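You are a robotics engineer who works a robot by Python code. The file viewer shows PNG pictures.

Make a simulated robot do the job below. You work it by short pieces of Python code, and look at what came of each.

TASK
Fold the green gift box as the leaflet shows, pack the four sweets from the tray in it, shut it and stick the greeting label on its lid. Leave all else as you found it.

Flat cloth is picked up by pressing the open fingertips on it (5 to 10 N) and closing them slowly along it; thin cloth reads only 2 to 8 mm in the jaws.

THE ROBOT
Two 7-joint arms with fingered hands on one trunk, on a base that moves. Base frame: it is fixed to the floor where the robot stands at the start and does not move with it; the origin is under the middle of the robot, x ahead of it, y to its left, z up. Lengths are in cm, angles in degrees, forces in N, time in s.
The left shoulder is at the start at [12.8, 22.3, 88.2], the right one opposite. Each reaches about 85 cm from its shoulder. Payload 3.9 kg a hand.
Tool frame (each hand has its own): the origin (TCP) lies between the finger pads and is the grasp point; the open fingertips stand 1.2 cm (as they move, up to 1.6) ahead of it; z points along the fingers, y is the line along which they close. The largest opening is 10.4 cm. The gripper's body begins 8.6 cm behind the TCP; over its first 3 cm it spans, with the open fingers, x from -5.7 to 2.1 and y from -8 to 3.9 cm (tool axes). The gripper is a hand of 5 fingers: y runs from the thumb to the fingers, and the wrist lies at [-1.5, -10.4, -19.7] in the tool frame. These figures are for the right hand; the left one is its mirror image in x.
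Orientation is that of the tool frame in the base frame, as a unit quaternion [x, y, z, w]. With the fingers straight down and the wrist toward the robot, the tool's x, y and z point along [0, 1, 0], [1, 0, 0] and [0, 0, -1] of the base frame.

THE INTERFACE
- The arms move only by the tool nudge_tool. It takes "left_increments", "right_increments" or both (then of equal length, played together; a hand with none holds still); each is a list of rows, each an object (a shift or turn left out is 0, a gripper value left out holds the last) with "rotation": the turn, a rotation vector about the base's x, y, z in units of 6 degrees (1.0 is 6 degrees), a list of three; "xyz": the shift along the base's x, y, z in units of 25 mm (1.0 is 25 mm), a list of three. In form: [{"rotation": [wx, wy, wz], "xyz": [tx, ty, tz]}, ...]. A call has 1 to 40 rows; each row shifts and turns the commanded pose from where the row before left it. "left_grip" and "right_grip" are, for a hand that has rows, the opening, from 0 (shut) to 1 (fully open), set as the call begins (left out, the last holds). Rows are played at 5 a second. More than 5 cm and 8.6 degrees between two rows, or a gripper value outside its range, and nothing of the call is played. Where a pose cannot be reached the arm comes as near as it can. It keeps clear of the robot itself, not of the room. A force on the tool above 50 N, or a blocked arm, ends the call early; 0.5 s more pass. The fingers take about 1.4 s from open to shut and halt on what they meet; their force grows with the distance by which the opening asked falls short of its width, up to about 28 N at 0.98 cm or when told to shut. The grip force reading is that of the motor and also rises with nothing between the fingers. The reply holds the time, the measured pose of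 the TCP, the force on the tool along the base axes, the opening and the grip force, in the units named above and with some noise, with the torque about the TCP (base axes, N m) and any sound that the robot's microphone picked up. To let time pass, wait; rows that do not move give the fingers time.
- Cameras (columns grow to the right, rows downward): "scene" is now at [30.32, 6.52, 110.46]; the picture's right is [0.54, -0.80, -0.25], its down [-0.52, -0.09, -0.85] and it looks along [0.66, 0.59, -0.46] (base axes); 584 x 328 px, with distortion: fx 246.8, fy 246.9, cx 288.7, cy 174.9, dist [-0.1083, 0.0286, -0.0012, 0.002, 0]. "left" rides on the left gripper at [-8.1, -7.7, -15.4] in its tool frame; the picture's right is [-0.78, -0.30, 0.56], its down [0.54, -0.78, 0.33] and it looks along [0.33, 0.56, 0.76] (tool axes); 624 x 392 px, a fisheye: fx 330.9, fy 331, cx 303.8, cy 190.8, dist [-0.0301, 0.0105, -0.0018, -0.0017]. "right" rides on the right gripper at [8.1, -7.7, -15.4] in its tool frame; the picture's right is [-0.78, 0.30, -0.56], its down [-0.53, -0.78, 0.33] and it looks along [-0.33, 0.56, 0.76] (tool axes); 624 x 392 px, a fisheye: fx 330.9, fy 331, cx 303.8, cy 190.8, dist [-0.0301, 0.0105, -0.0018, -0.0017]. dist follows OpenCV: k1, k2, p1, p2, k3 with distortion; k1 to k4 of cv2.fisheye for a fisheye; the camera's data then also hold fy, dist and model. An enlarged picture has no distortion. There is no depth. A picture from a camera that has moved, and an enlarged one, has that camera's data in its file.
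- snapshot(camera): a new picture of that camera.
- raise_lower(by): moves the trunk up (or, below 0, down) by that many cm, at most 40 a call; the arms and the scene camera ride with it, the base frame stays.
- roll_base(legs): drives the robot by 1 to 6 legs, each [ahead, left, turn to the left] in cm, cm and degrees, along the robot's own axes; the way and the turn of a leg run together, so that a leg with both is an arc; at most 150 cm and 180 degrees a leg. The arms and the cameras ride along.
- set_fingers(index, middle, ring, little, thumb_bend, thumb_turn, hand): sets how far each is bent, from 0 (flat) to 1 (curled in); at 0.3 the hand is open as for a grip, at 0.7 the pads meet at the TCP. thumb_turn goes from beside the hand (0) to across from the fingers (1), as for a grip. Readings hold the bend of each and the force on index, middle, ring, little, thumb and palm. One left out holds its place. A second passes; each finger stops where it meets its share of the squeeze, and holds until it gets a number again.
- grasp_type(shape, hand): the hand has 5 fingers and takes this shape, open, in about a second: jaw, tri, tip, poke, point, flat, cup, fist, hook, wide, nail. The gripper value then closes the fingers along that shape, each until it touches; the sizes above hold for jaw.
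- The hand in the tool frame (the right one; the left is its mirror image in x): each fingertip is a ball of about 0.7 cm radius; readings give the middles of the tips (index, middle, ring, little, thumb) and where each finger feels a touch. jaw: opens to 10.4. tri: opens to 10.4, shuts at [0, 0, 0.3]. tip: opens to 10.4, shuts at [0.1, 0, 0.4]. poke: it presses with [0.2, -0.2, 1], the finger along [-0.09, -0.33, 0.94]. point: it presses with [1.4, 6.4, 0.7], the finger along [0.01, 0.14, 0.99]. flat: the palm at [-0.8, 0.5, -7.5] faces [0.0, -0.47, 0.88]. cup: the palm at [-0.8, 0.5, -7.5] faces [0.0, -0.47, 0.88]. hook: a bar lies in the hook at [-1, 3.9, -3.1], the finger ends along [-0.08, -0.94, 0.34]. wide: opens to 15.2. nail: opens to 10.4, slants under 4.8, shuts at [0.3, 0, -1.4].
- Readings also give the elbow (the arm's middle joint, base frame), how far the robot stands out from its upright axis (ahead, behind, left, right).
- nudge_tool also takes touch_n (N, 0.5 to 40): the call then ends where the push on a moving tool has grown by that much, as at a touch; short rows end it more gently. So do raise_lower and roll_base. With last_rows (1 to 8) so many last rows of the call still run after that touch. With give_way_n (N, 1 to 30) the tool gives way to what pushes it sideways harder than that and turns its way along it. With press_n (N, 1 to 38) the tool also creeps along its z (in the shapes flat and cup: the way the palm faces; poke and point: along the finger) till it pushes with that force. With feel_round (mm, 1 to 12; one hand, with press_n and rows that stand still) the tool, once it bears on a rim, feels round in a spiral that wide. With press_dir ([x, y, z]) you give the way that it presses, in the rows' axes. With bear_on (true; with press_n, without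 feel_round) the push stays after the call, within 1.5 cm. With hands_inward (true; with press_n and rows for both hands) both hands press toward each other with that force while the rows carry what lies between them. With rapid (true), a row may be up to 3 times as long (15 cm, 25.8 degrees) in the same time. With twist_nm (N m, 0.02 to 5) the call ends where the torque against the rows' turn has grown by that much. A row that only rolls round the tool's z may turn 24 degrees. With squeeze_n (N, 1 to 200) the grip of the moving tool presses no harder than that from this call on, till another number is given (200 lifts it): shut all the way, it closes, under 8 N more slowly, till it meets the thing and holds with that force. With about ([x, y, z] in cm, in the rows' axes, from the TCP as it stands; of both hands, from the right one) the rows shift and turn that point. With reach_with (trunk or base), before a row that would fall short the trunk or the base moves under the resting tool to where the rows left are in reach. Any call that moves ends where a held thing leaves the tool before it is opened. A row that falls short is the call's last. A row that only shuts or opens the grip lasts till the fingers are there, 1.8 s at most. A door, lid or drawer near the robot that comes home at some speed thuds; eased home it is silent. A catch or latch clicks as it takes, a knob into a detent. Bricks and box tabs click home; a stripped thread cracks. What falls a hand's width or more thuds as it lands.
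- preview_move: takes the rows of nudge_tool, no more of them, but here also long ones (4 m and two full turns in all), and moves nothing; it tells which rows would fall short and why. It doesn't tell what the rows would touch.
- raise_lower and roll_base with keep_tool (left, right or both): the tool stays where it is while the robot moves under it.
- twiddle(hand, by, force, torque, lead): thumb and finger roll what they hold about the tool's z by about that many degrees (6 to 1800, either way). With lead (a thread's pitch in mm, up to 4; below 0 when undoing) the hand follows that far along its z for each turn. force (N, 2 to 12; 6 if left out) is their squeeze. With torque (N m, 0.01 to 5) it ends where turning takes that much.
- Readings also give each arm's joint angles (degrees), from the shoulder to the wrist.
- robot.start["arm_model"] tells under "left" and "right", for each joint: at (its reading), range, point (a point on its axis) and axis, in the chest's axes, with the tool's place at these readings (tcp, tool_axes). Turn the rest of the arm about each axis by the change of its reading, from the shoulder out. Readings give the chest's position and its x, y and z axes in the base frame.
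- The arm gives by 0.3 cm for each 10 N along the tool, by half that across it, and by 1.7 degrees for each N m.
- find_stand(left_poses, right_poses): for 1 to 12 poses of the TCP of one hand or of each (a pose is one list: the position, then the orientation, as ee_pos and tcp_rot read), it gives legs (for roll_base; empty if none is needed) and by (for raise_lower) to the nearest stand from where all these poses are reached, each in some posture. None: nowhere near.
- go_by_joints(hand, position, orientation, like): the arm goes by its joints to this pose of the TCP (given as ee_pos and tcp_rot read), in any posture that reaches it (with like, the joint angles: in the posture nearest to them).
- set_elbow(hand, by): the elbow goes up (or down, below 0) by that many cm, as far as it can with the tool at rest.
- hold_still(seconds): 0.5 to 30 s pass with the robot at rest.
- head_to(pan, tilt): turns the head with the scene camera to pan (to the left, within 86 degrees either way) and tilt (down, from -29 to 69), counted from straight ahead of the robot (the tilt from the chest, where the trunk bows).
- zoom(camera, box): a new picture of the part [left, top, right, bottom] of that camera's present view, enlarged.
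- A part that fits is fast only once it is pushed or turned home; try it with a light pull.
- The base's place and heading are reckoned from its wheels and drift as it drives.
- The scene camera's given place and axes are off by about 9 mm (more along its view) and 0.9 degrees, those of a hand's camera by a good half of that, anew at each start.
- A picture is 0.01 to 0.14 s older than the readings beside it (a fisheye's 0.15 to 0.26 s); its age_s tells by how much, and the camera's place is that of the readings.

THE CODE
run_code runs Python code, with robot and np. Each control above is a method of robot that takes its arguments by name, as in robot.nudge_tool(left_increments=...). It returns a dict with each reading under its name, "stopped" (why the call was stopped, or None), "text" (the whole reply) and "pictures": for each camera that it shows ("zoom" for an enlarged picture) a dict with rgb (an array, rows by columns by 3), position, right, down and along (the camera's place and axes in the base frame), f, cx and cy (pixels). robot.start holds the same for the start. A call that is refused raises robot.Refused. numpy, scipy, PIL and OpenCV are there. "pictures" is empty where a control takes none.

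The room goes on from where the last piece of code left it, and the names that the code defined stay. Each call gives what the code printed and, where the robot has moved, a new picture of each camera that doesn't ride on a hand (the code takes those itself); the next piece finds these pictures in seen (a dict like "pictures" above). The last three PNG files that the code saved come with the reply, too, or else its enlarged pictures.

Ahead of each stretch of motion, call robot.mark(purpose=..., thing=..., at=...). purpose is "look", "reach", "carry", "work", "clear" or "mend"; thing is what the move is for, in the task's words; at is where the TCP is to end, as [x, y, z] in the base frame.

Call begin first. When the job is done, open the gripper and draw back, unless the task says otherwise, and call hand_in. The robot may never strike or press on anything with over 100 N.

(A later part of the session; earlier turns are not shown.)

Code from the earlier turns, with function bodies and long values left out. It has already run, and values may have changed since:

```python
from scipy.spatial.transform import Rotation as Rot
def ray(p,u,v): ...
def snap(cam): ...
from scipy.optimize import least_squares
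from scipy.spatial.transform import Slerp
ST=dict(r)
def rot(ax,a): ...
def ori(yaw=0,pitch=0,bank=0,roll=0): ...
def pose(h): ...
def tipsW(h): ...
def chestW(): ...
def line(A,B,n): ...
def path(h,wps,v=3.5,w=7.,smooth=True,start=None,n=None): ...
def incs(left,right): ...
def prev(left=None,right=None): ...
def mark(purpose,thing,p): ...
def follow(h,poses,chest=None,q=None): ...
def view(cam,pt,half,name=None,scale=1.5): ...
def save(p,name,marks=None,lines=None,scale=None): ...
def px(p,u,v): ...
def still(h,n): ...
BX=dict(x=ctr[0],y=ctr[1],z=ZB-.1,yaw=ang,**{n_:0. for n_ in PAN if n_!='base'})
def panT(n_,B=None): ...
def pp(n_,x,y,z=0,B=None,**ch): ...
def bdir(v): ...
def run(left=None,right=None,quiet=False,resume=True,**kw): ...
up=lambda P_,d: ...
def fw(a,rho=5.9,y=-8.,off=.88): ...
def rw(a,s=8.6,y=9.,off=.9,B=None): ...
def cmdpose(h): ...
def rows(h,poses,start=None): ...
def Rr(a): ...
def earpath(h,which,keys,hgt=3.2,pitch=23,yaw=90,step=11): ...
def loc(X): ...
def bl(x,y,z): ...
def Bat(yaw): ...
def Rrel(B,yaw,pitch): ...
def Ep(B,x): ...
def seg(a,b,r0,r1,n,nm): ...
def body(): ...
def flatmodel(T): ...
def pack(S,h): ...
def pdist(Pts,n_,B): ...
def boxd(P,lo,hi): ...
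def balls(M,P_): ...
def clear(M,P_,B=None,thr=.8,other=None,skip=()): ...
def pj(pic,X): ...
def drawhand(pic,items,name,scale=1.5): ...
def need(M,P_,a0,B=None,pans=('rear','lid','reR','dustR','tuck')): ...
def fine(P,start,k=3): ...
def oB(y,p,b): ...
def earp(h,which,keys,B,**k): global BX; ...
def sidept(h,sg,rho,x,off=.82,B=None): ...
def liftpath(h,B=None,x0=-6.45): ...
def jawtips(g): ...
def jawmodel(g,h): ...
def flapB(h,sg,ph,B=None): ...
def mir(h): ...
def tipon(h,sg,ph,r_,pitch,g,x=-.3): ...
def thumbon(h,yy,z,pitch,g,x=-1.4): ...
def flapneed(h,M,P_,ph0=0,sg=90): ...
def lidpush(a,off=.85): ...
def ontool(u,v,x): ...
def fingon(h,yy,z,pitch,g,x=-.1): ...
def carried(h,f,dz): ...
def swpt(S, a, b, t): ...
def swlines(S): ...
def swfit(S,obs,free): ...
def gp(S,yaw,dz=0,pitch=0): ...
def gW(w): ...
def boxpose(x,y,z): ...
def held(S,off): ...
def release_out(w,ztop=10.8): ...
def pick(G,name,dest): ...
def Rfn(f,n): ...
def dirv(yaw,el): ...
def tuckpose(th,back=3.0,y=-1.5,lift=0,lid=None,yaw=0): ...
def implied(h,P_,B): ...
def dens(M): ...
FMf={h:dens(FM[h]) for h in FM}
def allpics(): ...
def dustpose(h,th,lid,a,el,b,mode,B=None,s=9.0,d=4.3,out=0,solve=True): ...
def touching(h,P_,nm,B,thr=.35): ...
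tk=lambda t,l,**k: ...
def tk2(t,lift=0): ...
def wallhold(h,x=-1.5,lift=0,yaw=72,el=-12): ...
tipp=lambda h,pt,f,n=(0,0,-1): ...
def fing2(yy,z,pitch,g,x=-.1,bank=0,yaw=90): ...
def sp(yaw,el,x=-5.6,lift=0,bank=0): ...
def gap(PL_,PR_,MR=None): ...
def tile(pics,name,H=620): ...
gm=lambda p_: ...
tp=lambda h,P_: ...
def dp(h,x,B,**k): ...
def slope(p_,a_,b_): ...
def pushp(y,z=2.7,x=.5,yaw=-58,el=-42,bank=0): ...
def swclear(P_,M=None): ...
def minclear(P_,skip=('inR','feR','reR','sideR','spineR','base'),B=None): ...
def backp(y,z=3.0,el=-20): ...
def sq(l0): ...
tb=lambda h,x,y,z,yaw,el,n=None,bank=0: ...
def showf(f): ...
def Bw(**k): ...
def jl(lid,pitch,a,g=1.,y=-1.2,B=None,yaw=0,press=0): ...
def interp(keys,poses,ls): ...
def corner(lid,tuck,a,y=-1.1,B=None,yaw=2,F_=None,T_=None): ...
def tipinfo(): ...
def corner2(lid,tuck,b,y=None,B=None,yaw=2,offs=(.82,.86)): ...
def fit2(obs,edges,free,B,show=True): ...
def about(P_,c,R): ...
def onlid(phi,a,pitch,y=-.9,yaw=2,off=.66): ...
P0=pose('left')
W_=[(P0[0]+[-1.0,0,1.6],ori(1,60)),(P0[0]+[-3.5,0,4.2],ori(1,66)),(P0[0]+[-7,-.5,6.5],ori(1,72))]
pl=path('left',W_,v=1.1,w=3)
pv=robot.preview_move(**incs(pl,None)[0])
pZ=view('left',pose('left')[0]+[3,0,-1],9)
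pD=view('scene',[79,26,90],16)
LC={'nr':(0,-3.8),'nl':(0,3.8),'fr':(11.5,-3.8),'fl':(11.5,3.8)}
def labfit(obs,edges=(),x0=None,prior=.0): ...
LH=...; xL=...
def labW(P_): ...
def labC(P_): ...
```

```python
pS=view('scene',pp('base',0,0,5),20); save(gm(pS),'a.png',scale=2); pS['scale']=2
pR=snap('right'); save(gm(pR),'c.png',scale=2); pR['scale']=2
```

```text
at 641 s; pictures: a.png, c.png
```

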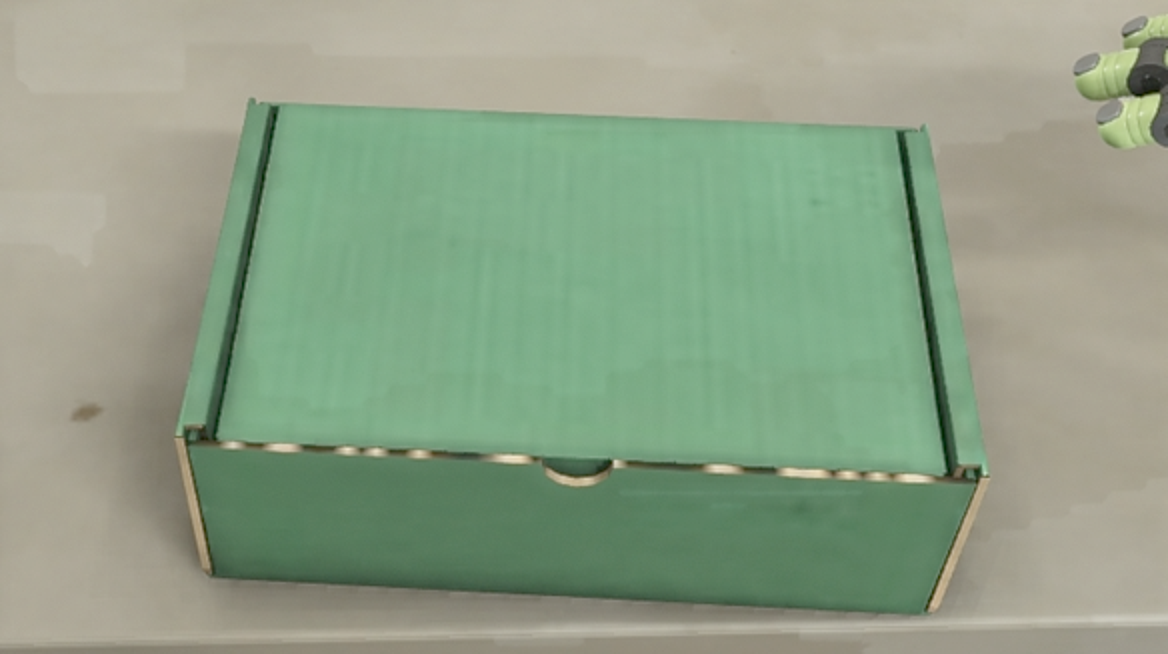

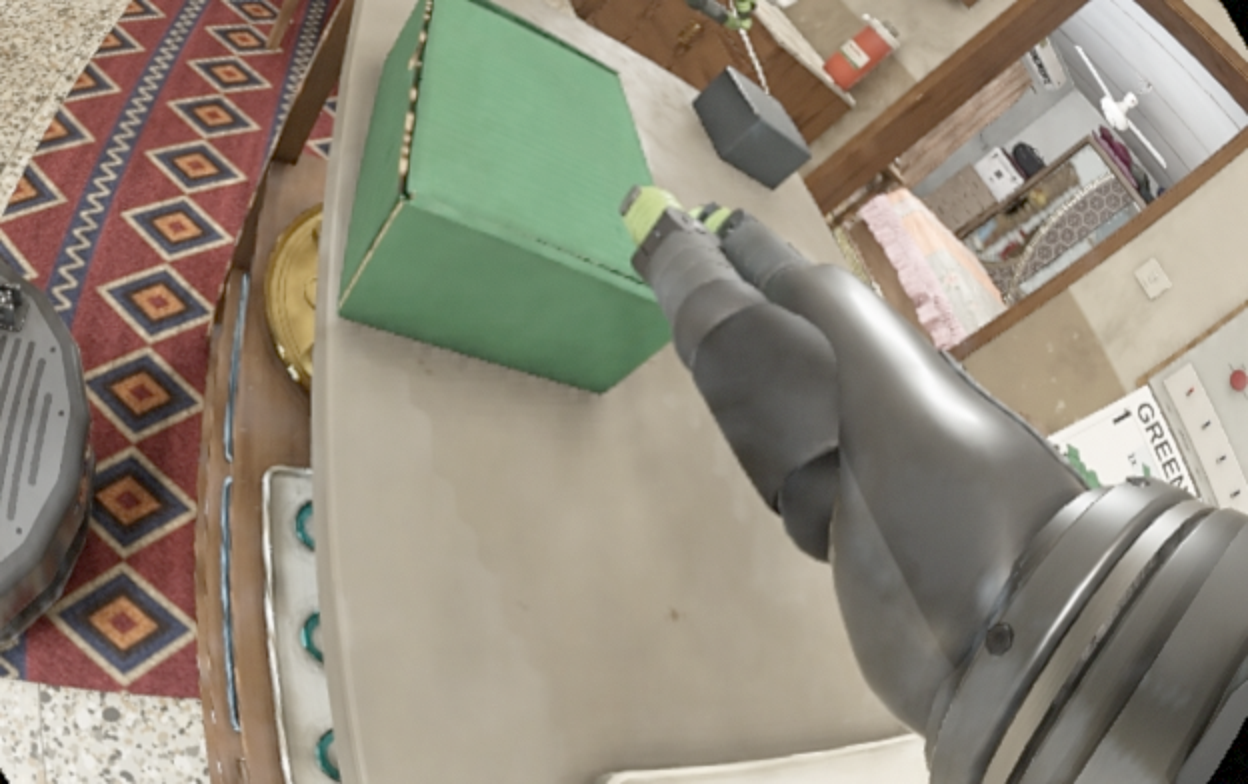

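```python
B=dict(BX)
obs=[(px(pS,210,574),'base',-7.87,12.15),(px(pS,931,612),'base',-7.87,-12.15),(px(pS,179,437),'base',-7.87,12.15,7.75),(px(pS,985,477),'base',-7.87,-12.15,7.75),(px(pS,251,101),'base',7.87,12.15,7.75),(px(pS,924,127),'base',7.87,-12.15,7.75),
(px(pS,218,439),'lid',30.9,11.15),(px(pS,946,474),'lid',30.9,-11.15),(px(pS,279,107),'lid',15.65,11.15),(px(pS,896,129),'lid',15.65,-11.15),
(px(pR,340,313),'base',-7.87,-12.15),(px(pR,601,393),'base',7.87,-12.15),(px(pR,405,200),'base',-7.87,-12.15,7.75),(px(pR,619,72),'base',7.87,12.15,7.75)]
fit2(obs,[],['x','y','yaw','rear','lid'],B); BX.update(B); Rb=panT('base')[0]
print('lid corners',np.round(loc([pp('lid',15.65,0),pp('lid',30.9,0)]),2))
ZL=7.85
def labpose(tau,lift=0,dx=0,dy=0):
    R=Rb@rot('y',tau); far=pp('base',5.65+dx,-1.95+dy,ZL+lift); t=far-R@[11.5,0,0]
    Rt=R@LH[1].T; return (t-Rt@LH[0],Rt)
JL0=jawmodel(0.,'left')
for tau in (19,21,23):
    P_=labpose(tau); print(tau,np.round(P_[0],1),'wrist',np.round(P_[0]+P_[1]@[1.5,-10.4,-19.7],1),clear(JL0,P_,BX,thr=2.5),clear(jawmodel(.12,'left'),P_,BX,thr=1.5,skip=('front','tuck')))
def labgap(M,P_,PL_):
    t,R=labW(PL_); L_=(balls(M,P_)-t)@R; dx_=np.maximum(np.maximum(-L_[:,0],L_[:,0]-11.5),0); dy_=np.maximum(np.abs(L_[:,1])-3.8,0)
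    d=np.sqrt(dx_**2+dy_**2+L_[:,2]**2)-M[1]; o={}
    for i in np.argsort(d): o.setdefault(M[2][i],(round(float(d[i]),1),round(float(L_[i,0]),1),round(float(L_[i,1]),1)))
    return list(o.items())[:5]
PLp=labpose(22)
for yw,el,bk in [(85,-22,0),(85,-22,15),(85,-22,-15),(88,-20,22),(88,-20,-22)]:
    t,R=labW(PLp); c=loc(t+R@[9.3,.7,.75]); P_=tb('right',*c,yw,el,bank=bk)
    X=balls(FMf['right'],P_); Y=balls(JL0,PLp); D=(np.linalg.norm(X[:,None]-Y[None],axis=2)-FMf['right'][1][:,None]-JL0[1][None]).min()
    print(yw,el,bk,labgap(FMf['right'],P_,PLp),clear(FMf['right'],P_,BX,thr=1.),'hands',round(D,1))
```

```text
{'x': 46.21, 'y': -4.51, 'yaw': -4.26, 'rear': 92.08, 'lid': 89.61} res [0.13 0.04 0.14 0.15 0.15 0.07 0.03 0.03 0.05 0.03 0.16 0.22 0.2  0.03]
lid corners [[ 7.63  0.    7.82]
 [-7.7  -0.    7.37]]
19 [42.2 -6.1 91.3] wrist [20.6 -5.9 85.6] ['front/thumb 0.6-', 'lid/thumb 0.8-', 'tuck/thumb 1.0+'] ['lid/thumb 0.4-']
21 [42.3 -6.1 91.7] wrist [20.5 -5.9 86.7] ['front/thumb 1.0+', 'lid/thumbtip 1.3-', 'tuck/thumb 1.5+'] ['lid/thumb 0.8-']
23 [42.4 -6.1 92. ] wrist [20.5 -5.9 87.8] ['front/thumb 1.5+', 'lid/thumb 1.7-', 'tuck/thumb 1.9+'] ['lid/thumb 1.2-']
85 -22 0 [('index', (-0.7, 7.0, -0.2)), ('thumbtip', (-0.2, 3.7, -4.3)), ('middle', (0.0, 9.3, 0.7)), ('ringf', (1.0, 11.3, -0.5)), ('thumb', (1.9, 3.3, -6.6))] ['lid/middle 0.8-'] hands 3.0
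85 -22 15 [('index', (-0.1, 6.8, 0.0)), ('middle', (0.0, 9.3, 0.7)), ('thumbtip', (0.2, 3.2, -3.8)), ('ringf', (0.5, 11.3, -0.7)), ('little', (1.7, 12.9, -3.4))] ['rear/little 0.5-', 'lid/ringf 0.4-'] hands 2.3
85 -22 -15 [('index', (-0.7, 7.1, -1.4)), ('middle', (0.0, 9.3, 0.7)), ('thumbtip', (0.8, 4.5, -4.8)), ('ringf', (1.5, 11.0, -0.3)), ('thumb', (2.5, 4.2, -7.1))] ['lid/index 0.6-'] hands 4.0
88 -20 22 [('middle', (0.0, 9.3, 0.7)), ('index', (0.1, 6.9, -0.1)), ('ringf', (0.2, 11.4, -0.7)), ('thumbtip', (0.7, 3.3, -4.0)), ('little', (1.4, 13.1, -3.6))] ['rear/little -0.1-', 'lid/little -0.1-'] hands 2.5
88 -20 -22 [('index', (-0.7, 7.4, -2.3)), ('middle', (0.0, 9.3, 0.7)), ('thumbtip', (1.4, 5.3, -5.3)), ('ringf', (1.7, 11.0, -0.1)), ('thumb', (3.1, 5.2, -7.6))] ['lid/thumbtip 0.2-', 'dustR/thumb 1.0+', 'spineR/thumb 0.8-', 'inR/thumb 0.8-'] hands 4.4
at 641 s; pictures: none, as the robot has not moved
```

```python
ZL=7.83
PLp=labpose(22)
for yw,el,bk,yl,xl_ in [(85,-30,14,-.3,9.4),(85,-34,14,-.3,9.4),(80,-34,14,-.6,9.4),(88,-32,12,-.3,9.4),(80,-38,14,-.3,9.4),(72,-38,16,-.3,9.4)]:
    t,R=labW(PLp); c=loc(t+R@[xl_,yl,.75]); P_=tb('right',*c,yw,el,bank=bk)
    X=balls(FMf['right'],P_); Y=balls(JL0,PLp); D=(np.linalg.norm(X[:,None]-Y[None],axis=2)-FMf['right'][1][:,None]-JL0[1][None]).min()
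    q=follow('right',path('right',[P_]))[-1]
    print(yw,el,bk,labgap(FMf['right'],P_,PLp)[:4],clear(FMf['right'],P_,BX,thr=1.2),'hands',round(D,1),np.round(q[0]).astype(int),round(q[1],1))
HOV=labpose(22,lift=2.0)
Wl=[(np.array([62.,20.,96.5]),Slerp([0,1],Rot.from_matrix([pose('left')[1],HOV[1]]))(.4).as_matrix()),(np.array([48.,4.,96.5]),HOV[1]),HOV]
pl=path('left',Wl,v=2.6,w=5); print(len(pl),min(labC(P_)[:,2].min() for P_ in pl))
for P_ in pl[::3]: print(np.round(P_[0],1),np.round(labC(P_)[:,2].min(),1),clear(JL0,P_,BX,thr=3))
pv=prev(pl+[PLp,up(PLp,[-4,.3,0]),up(PLp,[-7,6,3])],None)
print(np.round(follow('left',pl+[PLp])[-1][0]))
```

```text
85 -30 14 [('index', (-0.0, 6.9, -0.9)), ('middle', (0.0, 9.4, -0.3)), ('ringf', (0.7, 11.3, -1.7)), ('thumbtip', (0.9, 3.1, -4.5))] ['rear/little 1.0-', 'lid/ringf 0.6-'] hands 2.9 [ 71  44 -58  81 108 -74 -40] 0.0
85 -34 14 [('index', (0.0, 6.9, -0.8)), ('middle', (0.0, 9.4, -0.3)), ('ringf', (0.7, 11.3, -1.7)), ('thumbtip', (1.1, 3.0, -4.2))] ['lid/ringf 0.7-'] hands 2.7 [ 74  44 -62  82 107 -75 -37] 0.0
80 -34 14 [('index', (-0.0, 6.9, -0.9)), ('middle', (0.0, 9.4, -0.6)), ('ringf', (0.7, 11.2, -2.2)), ('thumbtip', (1.0, 2.7, -4.0))] ['lid/ringf 0.7-'] hands 2.4 [ 74  47 -62  87 105 -71 -30] 0.0
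88 -32 12 [('index', (-0.1, 7.0, -1.0)), ('middle', (0.0, 9.4, -0.3)), ('ringf', (0.8, 11.4, -1.6)), ('thumbtip', (1.1, 3.3, -4.7))] ['lid/ringf 0.7-'] hands 3.2 [ 73  42 -60  78 108 -77 -45] 0.0
80 -38 14 [('middle', (0.0, 9.4, -0.3)), ('index', (0.0, 6.9, -0.6)), ('ringf', (0.8, 11.2, -1.9)), ('thumbtip', (1.2, 2.6, -3.5))] ['lid/ringf 0.7-'] hands 2.0 [ 78  45 -66  87 103 -73 -27] 0.0
72 -38 16 [('middle', (0.0, 9.4, -0.3)), ('index', (0.1, 6.8, -0.2)), ('ringf', (0.6, 10.9, -2.2)), ('thumbtip', (1.2, 2.3, -2.6))] ['lid/ringf 0.7-'] hands 1.1 [ 77  49 -67  95  99 -67 -13] 0.0
21 90.03
[71.  25.3 94.7] 90.1 []
[66.1 22.8 96. ] 91.5 []
[60.9 19.1 96.5] 92.2 []
[55.5 13.8 96.5] 92.4 []
[50.5  7.5 96.5] 92.6 []
[46.6  1.8 96.3] 92.5 []
[43.8 -3.1 94.9] 91.1 []
PREVIEW every row is in reach
left fingertips at the last pose, as now bent (base frame): [[94.9, -1.9, 95.0], [93.4, -2.4, 95.1], [93.9, -9.5, 95.9], [93.0, -10.3, 95.7], [94.3, -2.6, 94.1]]
[ 27.   2. -64. 104. -84. -70.  84.]
at 641 s; pictures: scene
```

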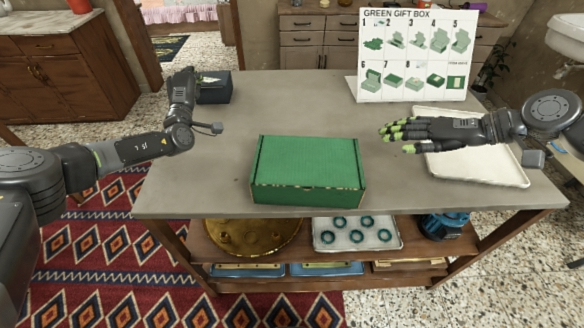

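```python
def Rhold(PL_,lift=0,side=0):
    t,R=labW(PL_); c=loc(t+R@[9.3,-.5,.75]); return tb('right',c[0],c[1]-side,c[2]+lift,85,-33,bank=17)
RH=Rhold(PLp,lift=5,side=5.5)
pr=path('right',[RH],n=12); pr=[pose('right')]*(len(pl)-len(pr))+pr
print([labgap(FMf['right'],a,b)[0] for a,b in list(zip(pr,pl))[-4:]])
mark('carry','greeting label',PLp[0])
r=run(pl,pr,resume=False,squeeze_n=7)
print(ST['left_fingertips'],ST['left_joint angles'])
C_=labC(pose('left'))
pZ=view('left',C_[:4].mean(0),9); save(gm(pZ),'a.png',scale=1.5,lines=[C_]); pZ['scale']=1.5
pS=view('scene',pp('base',-1,-1,10),18); save(gm(pS),'b.png',scale=2,lines=[C_]); pS['scale']=2
pR=view('right',C_[:4].mean(0),11); save(gm(pR),'c.png',scale=1.5,lines=[C_]); pR['scale']=1.5
```

```text
[('middle', (8.0, 6.8, -12.5)), ('middle', (6.0, 7.3, -10.2)), ('middle', (4.4, 7.8, -8.1)), ('middle', (3.5, 8.2, -6.0))]
t 646.6 stopped: None
  >> left_touch: [[-0.77, -0.35, 0.27], [1.02, 0.04, 0.34], -, -, [0.01, -0.14, 0.25]]
  >> left joints allow a turn about the tool's z of: [210.0, -60.0]
  >> right joints allow a turn about the tool's z of: [220.0, -70.0]
  >> stops so far: 1, the hardest at 54 N
  left p [42.54 -5.95 93.89] z [ 0.96 -0.02 -0.28] y [0.28 0.15 0.95] F [-0.53 -0.35  0.6 ] w 0.0 ff [2.8, 2.1, 0.0, 0.0, 4.8, 0.0]
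  right p [ 44.6 -21.9  92.4] z [-0.2   0.15 -0.97] y [0.34 0.94 0.07] F [ 1.17 -0.27 -0.5 ] w 9.6 ff [0.0, 0.1, 0.0, 0.1, 0.0, 0.0]
[[-0.88, 0.39, 0.27], [0.95, 0.47, 0.27], [2.54, -0.46, -6.6], [3.74, -0.55, -6.96], [-0.04, -0.58, 0.17]] [52.5, 7.2, -87.4, 105.1, -63.7, -95.8, 89.2]
at 647 s; pictures: scene, a.png, b.png, c.png
```

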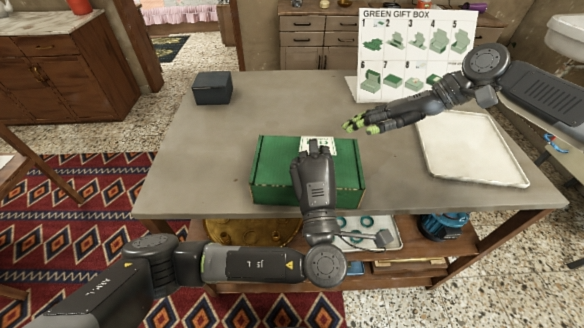

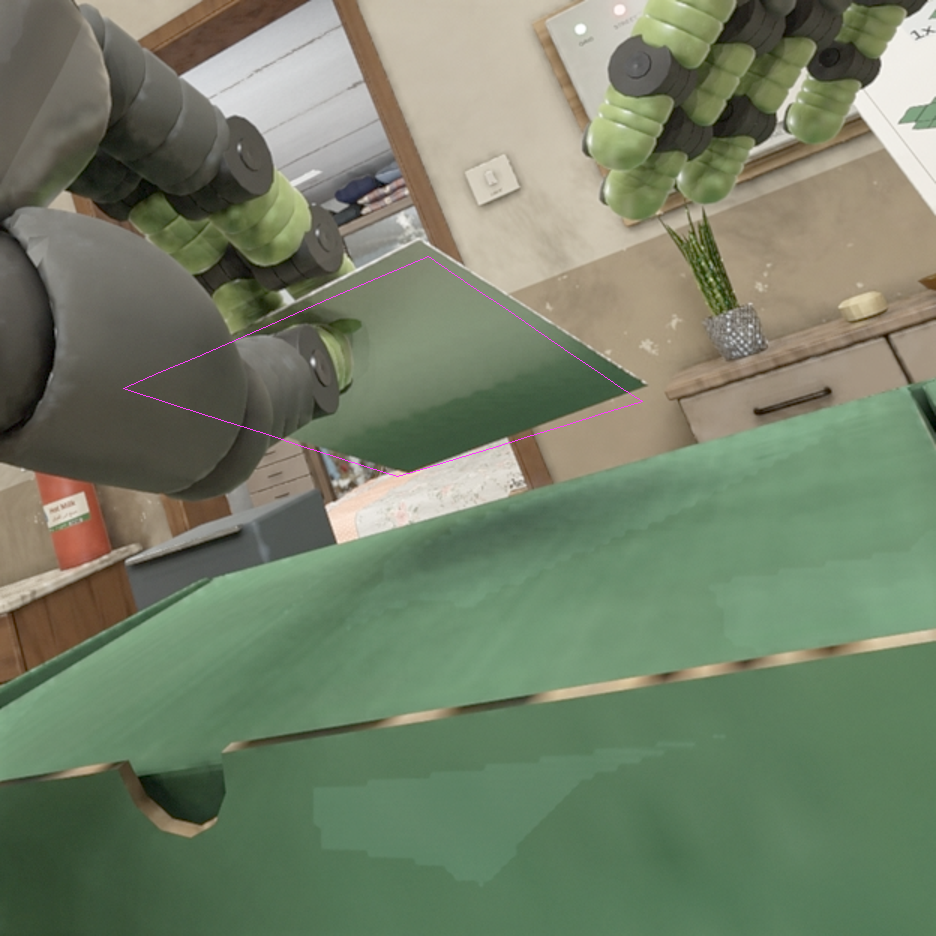

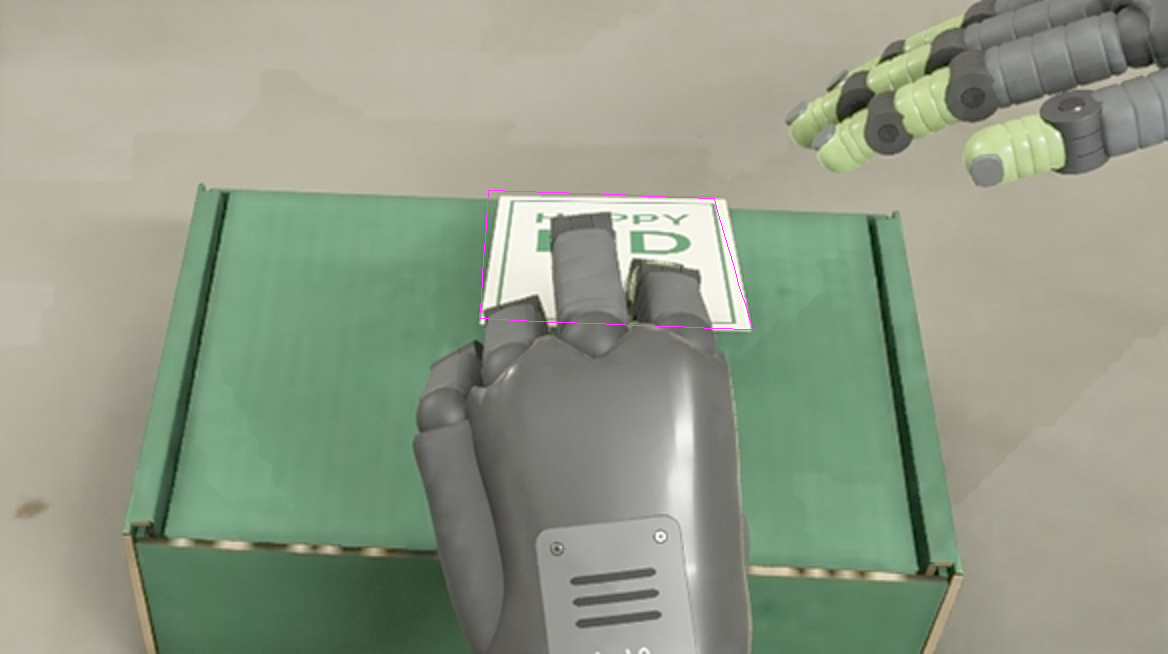

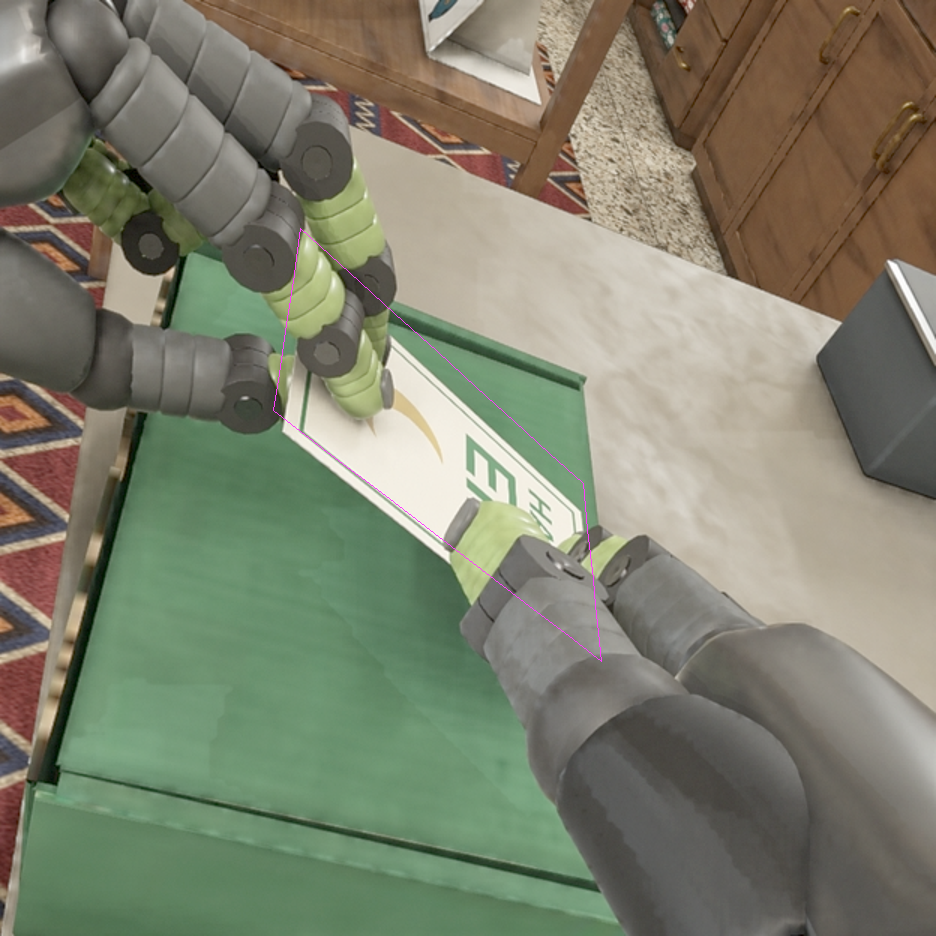

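```python
xL,LH=labfit([(px(pZ,421,240),'nr'),(px(pZ,648,385),'fr'),(px(pZ,410,473),'fl'),(px(pS,751,331),'nr'),(px(pS,724,200),'fr'),(px(pS,499,196),'fl'),(px(pS,480,324),'nl')],[(px(pZ,245,330),'nr','nl'),(px(pZ,300,443),'nl','fl')],x0=xL)
C_=labC(pose('left')); print(np.round(loc(C_),2))
# where the left camera sees the box (offset between the left arm's frame and the fit)
Bl=dict(BX); fit2([(px(pZ,208,579),'base',7.87,12.15,7.75),(px(pZ,912,390),'lid',15.65,-11.15),(px(pZ,125,764),'front',-15.6,1.1),(px(pZ,228,747),'front',-15.6,-1.1)],[(px(pZ,800,657),'front',(-15.6,11.9),(-15.6,-11.9)),(px(pZ,500,500),'lid',(15.65,11),(15.65,-11))],['x','y','z'],Bl)
# where the right camera sees the label
for uv,k in (((284,430),0),): 
    o,d=ray(*px(pR,*uv)); X=C_[k]; print('right cam miss',np.round((o+d*((X-o)@d))-X,2))
print(BX['x'],BX['y'],BX['z'],BX['front'])
```

```text
res [0.09 0.09 0.11 0.09 0.13 0.08 0.01 0.02 0.03] x [-0.03  0.2  -1.61] [ 6.1 -4.5  8. ]
[[-5.11 -5.59 14.48]
 [ 5.55 -5.96 10.19]
 [ 5.69  1.63  9.89]
 [-4.97  2.   14.18]
 [-5.11 -5.59 14.48]]
{'x': 46.03, 'y': -4.6, 'z': 80.64} res [0.21 0.09 0.07 0.09 0.03 0.01]
right cam miss [ 0.56 -0.39 -0.38]
46.21192220941562 -4.509645246857105 80.2 88.13435798566573
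at 647 s; pictures: none, as the robot has not moved
```

```python
PLp=labpose(22,lift=.1)
print(clear(JL0,PLp,BX,thr=2.5),np.round(PLp[0]-pose('left')[0],2))
pl=path('left',[PLp],v=.6,w=2)
offR=np.array([.35,-.3,-.3])
RH0=up(Rhold(PLp,lift=1.6,side=.3),offR); RH1=up(Rhold(PLp,lift=-.05),offR)
pr=path('right',[RH0,RH1],v=1.0,w=4); print(len(pl),len(pr))
mark('carry','greeting label',PLp[0])
r=run(pl,pr+[pr[-1]]*2,resume=False)
C_=labC(pose('left')); print(np.round(loc(C_),2)); print(np.round(loc(tipsW('right')),2))
TG=np.array([pp('base',x,y,ZL-(5.65-x)*.03) for x,y in[(-5.85,-5.75),(5.65,-5.75),(5.65,1.85),(-5.85,1.85),(-5.85,-5.75)]])
pZ=view('left',C_[:4].mean(0),9); save(gm(pZ),'a.png',scale=1.5); pZ['scale']=1.5
pS=view('scene',pp('base',-1,-1,10),18); save(gm(pS),'b.png',scale=2,lines=[TG]); pS['scale']=2
pR=view('right',C_[:4].mean(0),11); save(gm(pR),'c.png',scale=1.5,lines=[TG]); pR['scale']=1.5
```

```text
['front/thumb 1.2+', 'lid/thumb 1.4-', 'tuck/thumb 1.6+'] [ 0.05 -0.12 -2.09]
5 10
t 649.4 stopped: None
  >> left_mean force: [0.14, 0.03, -0.27]
  >> left_touch: [[-0.77, -0.31, 0.36], [0.85, 0.0, 0.28], -, -, [-0.04, -0.2, 0.3]]
  >> right_mean force: [0.04, -0.16, 0.15]
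  >> left joints allow a turn about the tool's z of: [210.0, -60.0]
  >> right joints allow a turn about the tool's z of: [220.0, -110.0]
  >> stops so far: 1, the hardest at 54 N
  left p [42.53 -6.29 91.61] z [ 0.96  0.01 -0.28] y [0.28 0.12 0.95] F [-0.43 -0.7  -0.5 ] w 0.0 ff [2.5, 2.5, 0.0, 0.0, 5.0, 0.0]
  right p [ 45.51 -17.05  86.77] z [-0.21  0.16 -0.97] y [0.33 0.94 0.08] F [ 0.89 -0.18 -0.3 ] w 9.6 ff [0.1, 0.2, 0.1, 0.0, 0.0, 0.0]
[[-5.01 -5.99 12.09]
 [ 5.64 -6.01  7.75]
 [ 5.63  1.59  7.68]
 [-5.02  1.61 12.02]
 [-5.01 -5.99 12.09]]
[[ 2.08 -3.39  9.99]
 [ 4.53 -2.83  9.06]
 [ 6.39 -4.25  8.82]
 [ 8.16 -7.13  9.34]
 [-1.09 -6.78 12.59]]
at 649 s; pictures: scene, a.png, b.png, c.png
```

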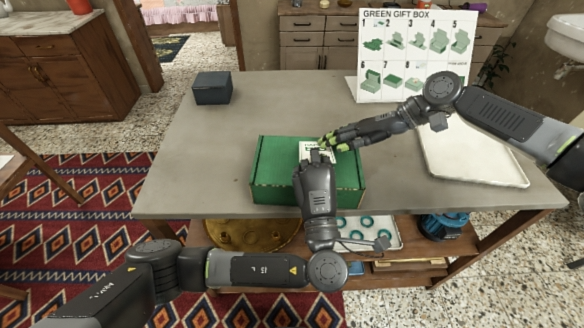

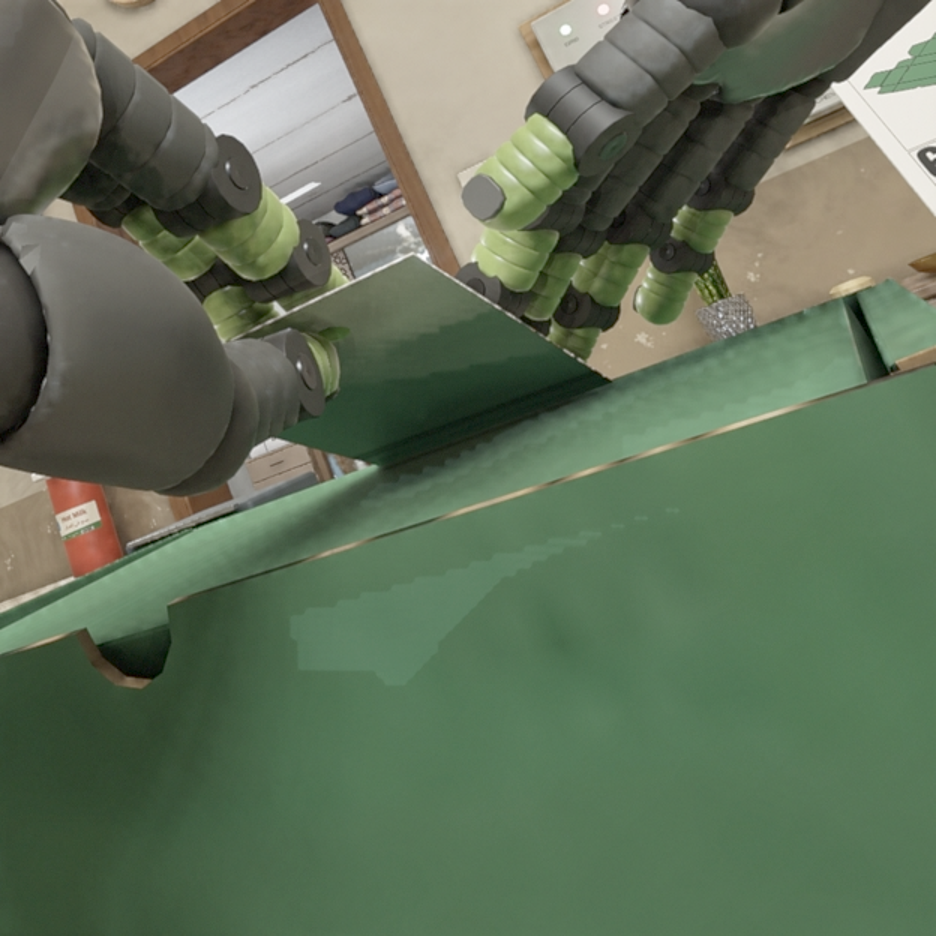

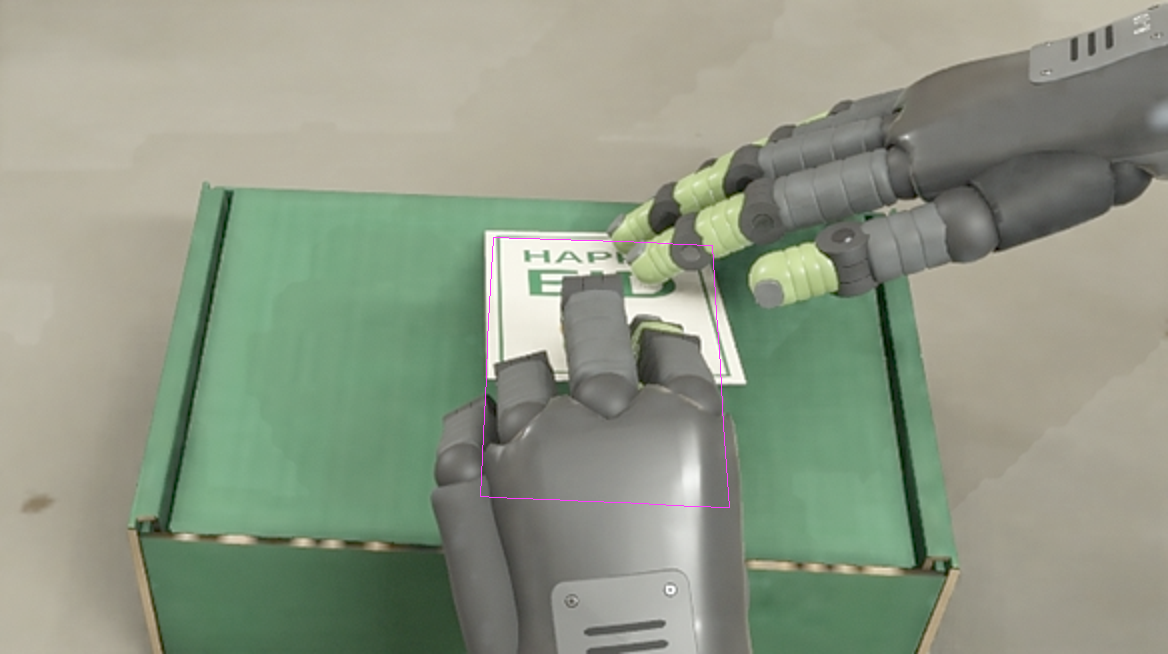

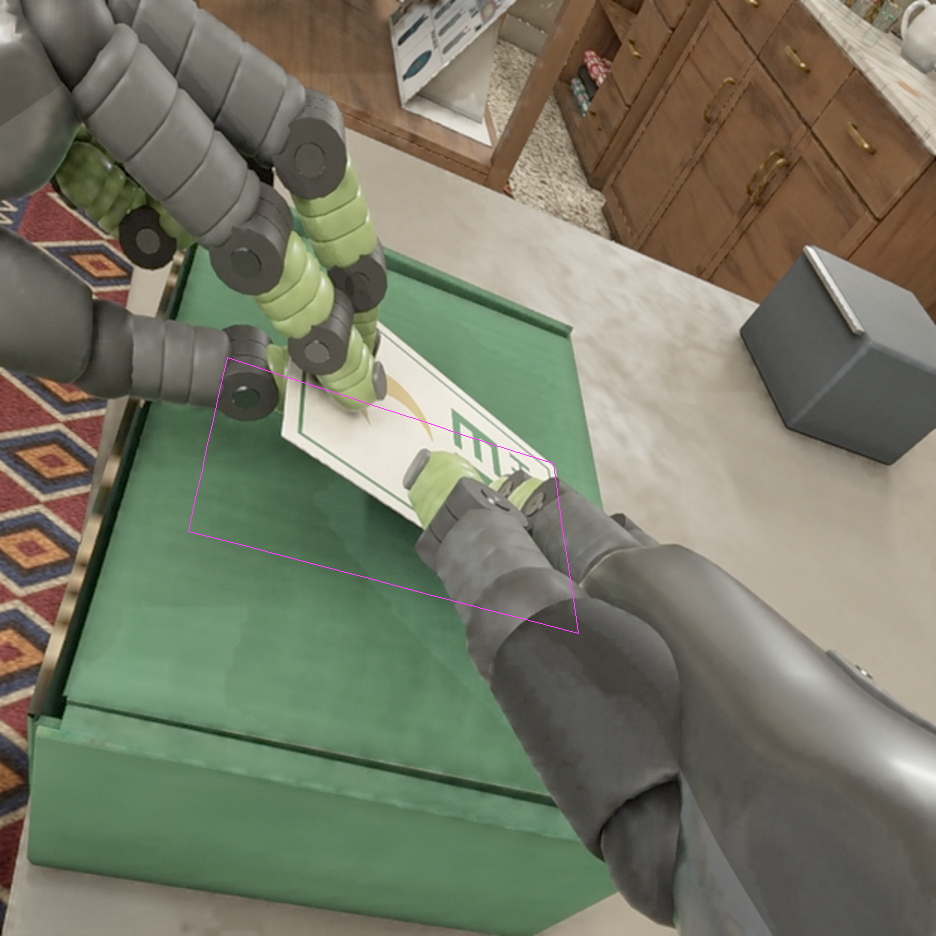

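```python
P1=up(pose('right'),Rb@np.array([-.2,.1,-.5]))
mark('work','greeting label',P1[0])
r=run(None,line(pose('right'),P1,2)+[P1]*2,resume=False)
print(np.round(loc(tipsW('right')),2),ST['left_finger forces'])
pS=view('scene',pp('base',-1,-1,10),18); save(gm(pS),'b.png',scale=2,lines=[TG]); pS['scale']=2
```

```text
t 650.7 stopped: None
  >> left_mean force: [-0.13, -0.84, -0.98]
  >> left_touch: [[-0.8, -0.29, 0.42], [0.88, -0.05, 0.27], -, -, [0.0, -0.25, 0.29]]
  >> right_mean force: [0.58, 1.35, 3.23]
  >> right_touch: [[1.22, 9.56, -2.0], [-1.1, 10.68, -1.59], -, -, -]
  >> right joints allow a turn about the tool's z of: [220.0, -120.0]
  >> stops so far: 1, the hardest at 54 N
  right p [ 45.29 -16.8   86.4 ] z [-0.2   0.17 -0.97] y [0.34 0.94 0.09] F [ 1.59 -0.93  4.1 ] w 0.0 ff [1.5, 2.0, 0.1, 0.0, 0.0, 0.0]
[[ 2.04 -3.09  9.79]
 [ 4.36 -2.72  8.96]
 [ 6.19 -4.08  8.57]
 [ 7.94 -6.98  9.06]
 [-1.32 -6.61 12.29]] [2.0, 2.6, 0.0, 0.1, 5.7, 0.0]
at 651 s; pictures: scene, b.png
```

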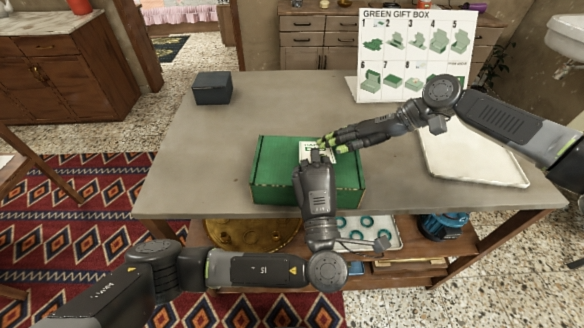

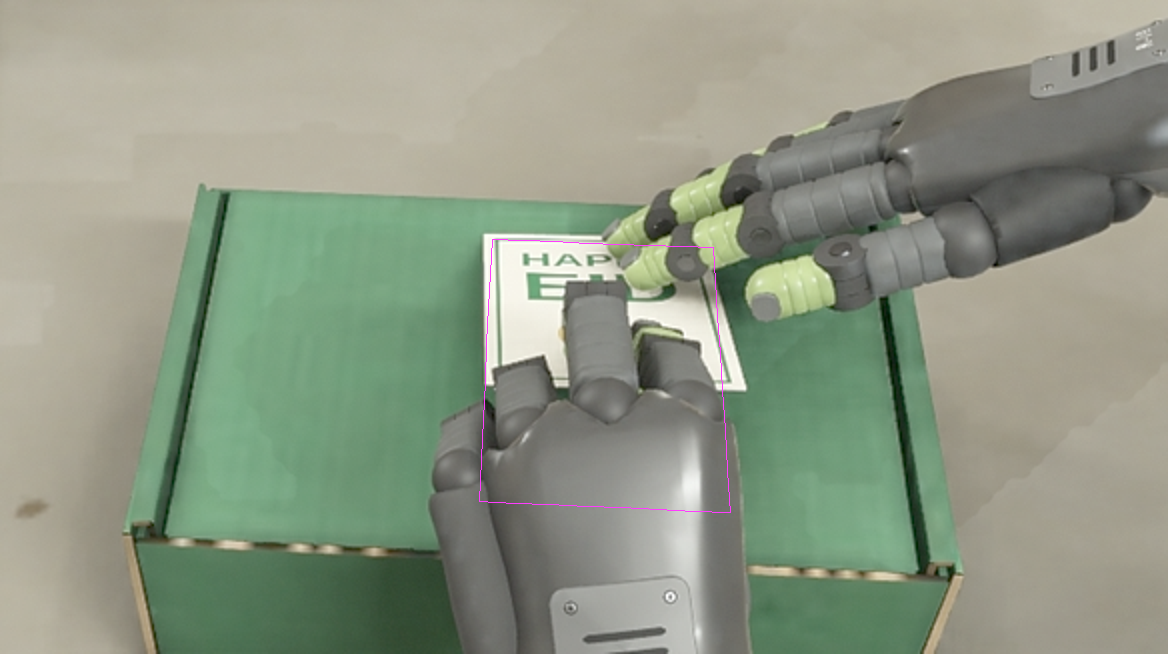

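```python
L0_=pose('left'); R0_=pose('right'); bx=Rb[:,0]
pl=[L0_,L0_]+[up(L0_,-bx*d+np.array([0,0,z])) for d,z in[(.5,-.05),(1.2,-.1),(2.,-.2),(2.9,-.3),(3.9,-.3),(5,-.2),(6,0)]]
pr=[up(R0_,[0,0,-z]) for z in(.08,.18,.22,.26,.35,.5,.6,.65,.65)]
M14=jawmodel(.14,'left'); print([clear(M14,P_,BX,thr=.8) for P_ in pl])
mark('clear','greeting label',pl[-1][0])
r=run(pl,pr,resume=True,left_grip=.14)
print(np.round(loc(tipsW('right')),2))
pZ=view('left',pp('base',-1,-2,8),10); save(gm(pZ),'a.png',scale=1.5); pZ['scale']=1.5
pS=view('scene',pp('base',-1,-1,10),18); save(gm(pS),'b.png',scale=2,lines=[TG]); pS['scale']=2
pR=view('right',pp('base',-1,-2,8),11); save(gm(pR),'c.png',scale=1.5,lines=[TG]); pR['scale']=1.5
```

```text
[['front/thumb 0.6+', 'lid/thumb 0.6-'], ['front/thumb 0.6+', 'lid/thumb 0.6-'], ['front/thumb 0.6+', 'lid/thumb 0.6-'], ['front/thumb 0.4+', 'lid/thumb 0.6-', 'tuck/thumb 0.7+'], ['front/thumb 0.1+', 'lid/thumb 0.5-', 'tuck/thumb 0.5-'], ['front/thumb 0.2-', 'lid/thumb 0.8-', 'tuck/thumb 0.8-'], ['front/thumbtip 0.5-'], [], []]
t 653.9 stopped: None
  >> right_touch: [-, [-1.2, 10.51, -1.31], [-3.43, 9.82, -1.98], -, -]
  >> left joints allow a turn about the tool's z of: [240.0, -50.0]
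  >> right joints allow a turn about the tool's z of: [220.0, -120.0]
  >> stops so far: 1, the hardest at 54 N
  left p [36.54 -5.9  91.64] z [ 0.96  0.01 -0.28] y [0.28 0.12 0.95] F [-0.32  0.31 -1.  ] w 1.49 ff [0.0, 0.0, 0.0, 0.0, 0.0, 0.0]
  right p [ 45.28 -16.66  85.94] z [-0.19  0.18 -0.97] y [0.34 0.94 0.1 ] F [ 0.24 -1.86  5.9 ] w 9.63 ff [0.0, 3.1, 2.5, 0.0, 0.0, 0.0]
[[ 1.87 -3.14  9.47]
 [ 4.06 -2.67  8.35]
 [ 6.25 -3.9   8.36]
 [ 7.9  -6.86  8.68]
 [-1.38 -6.52 11.86]]
at 654 s; pictures: scene, a.png, b.png, c.png
```

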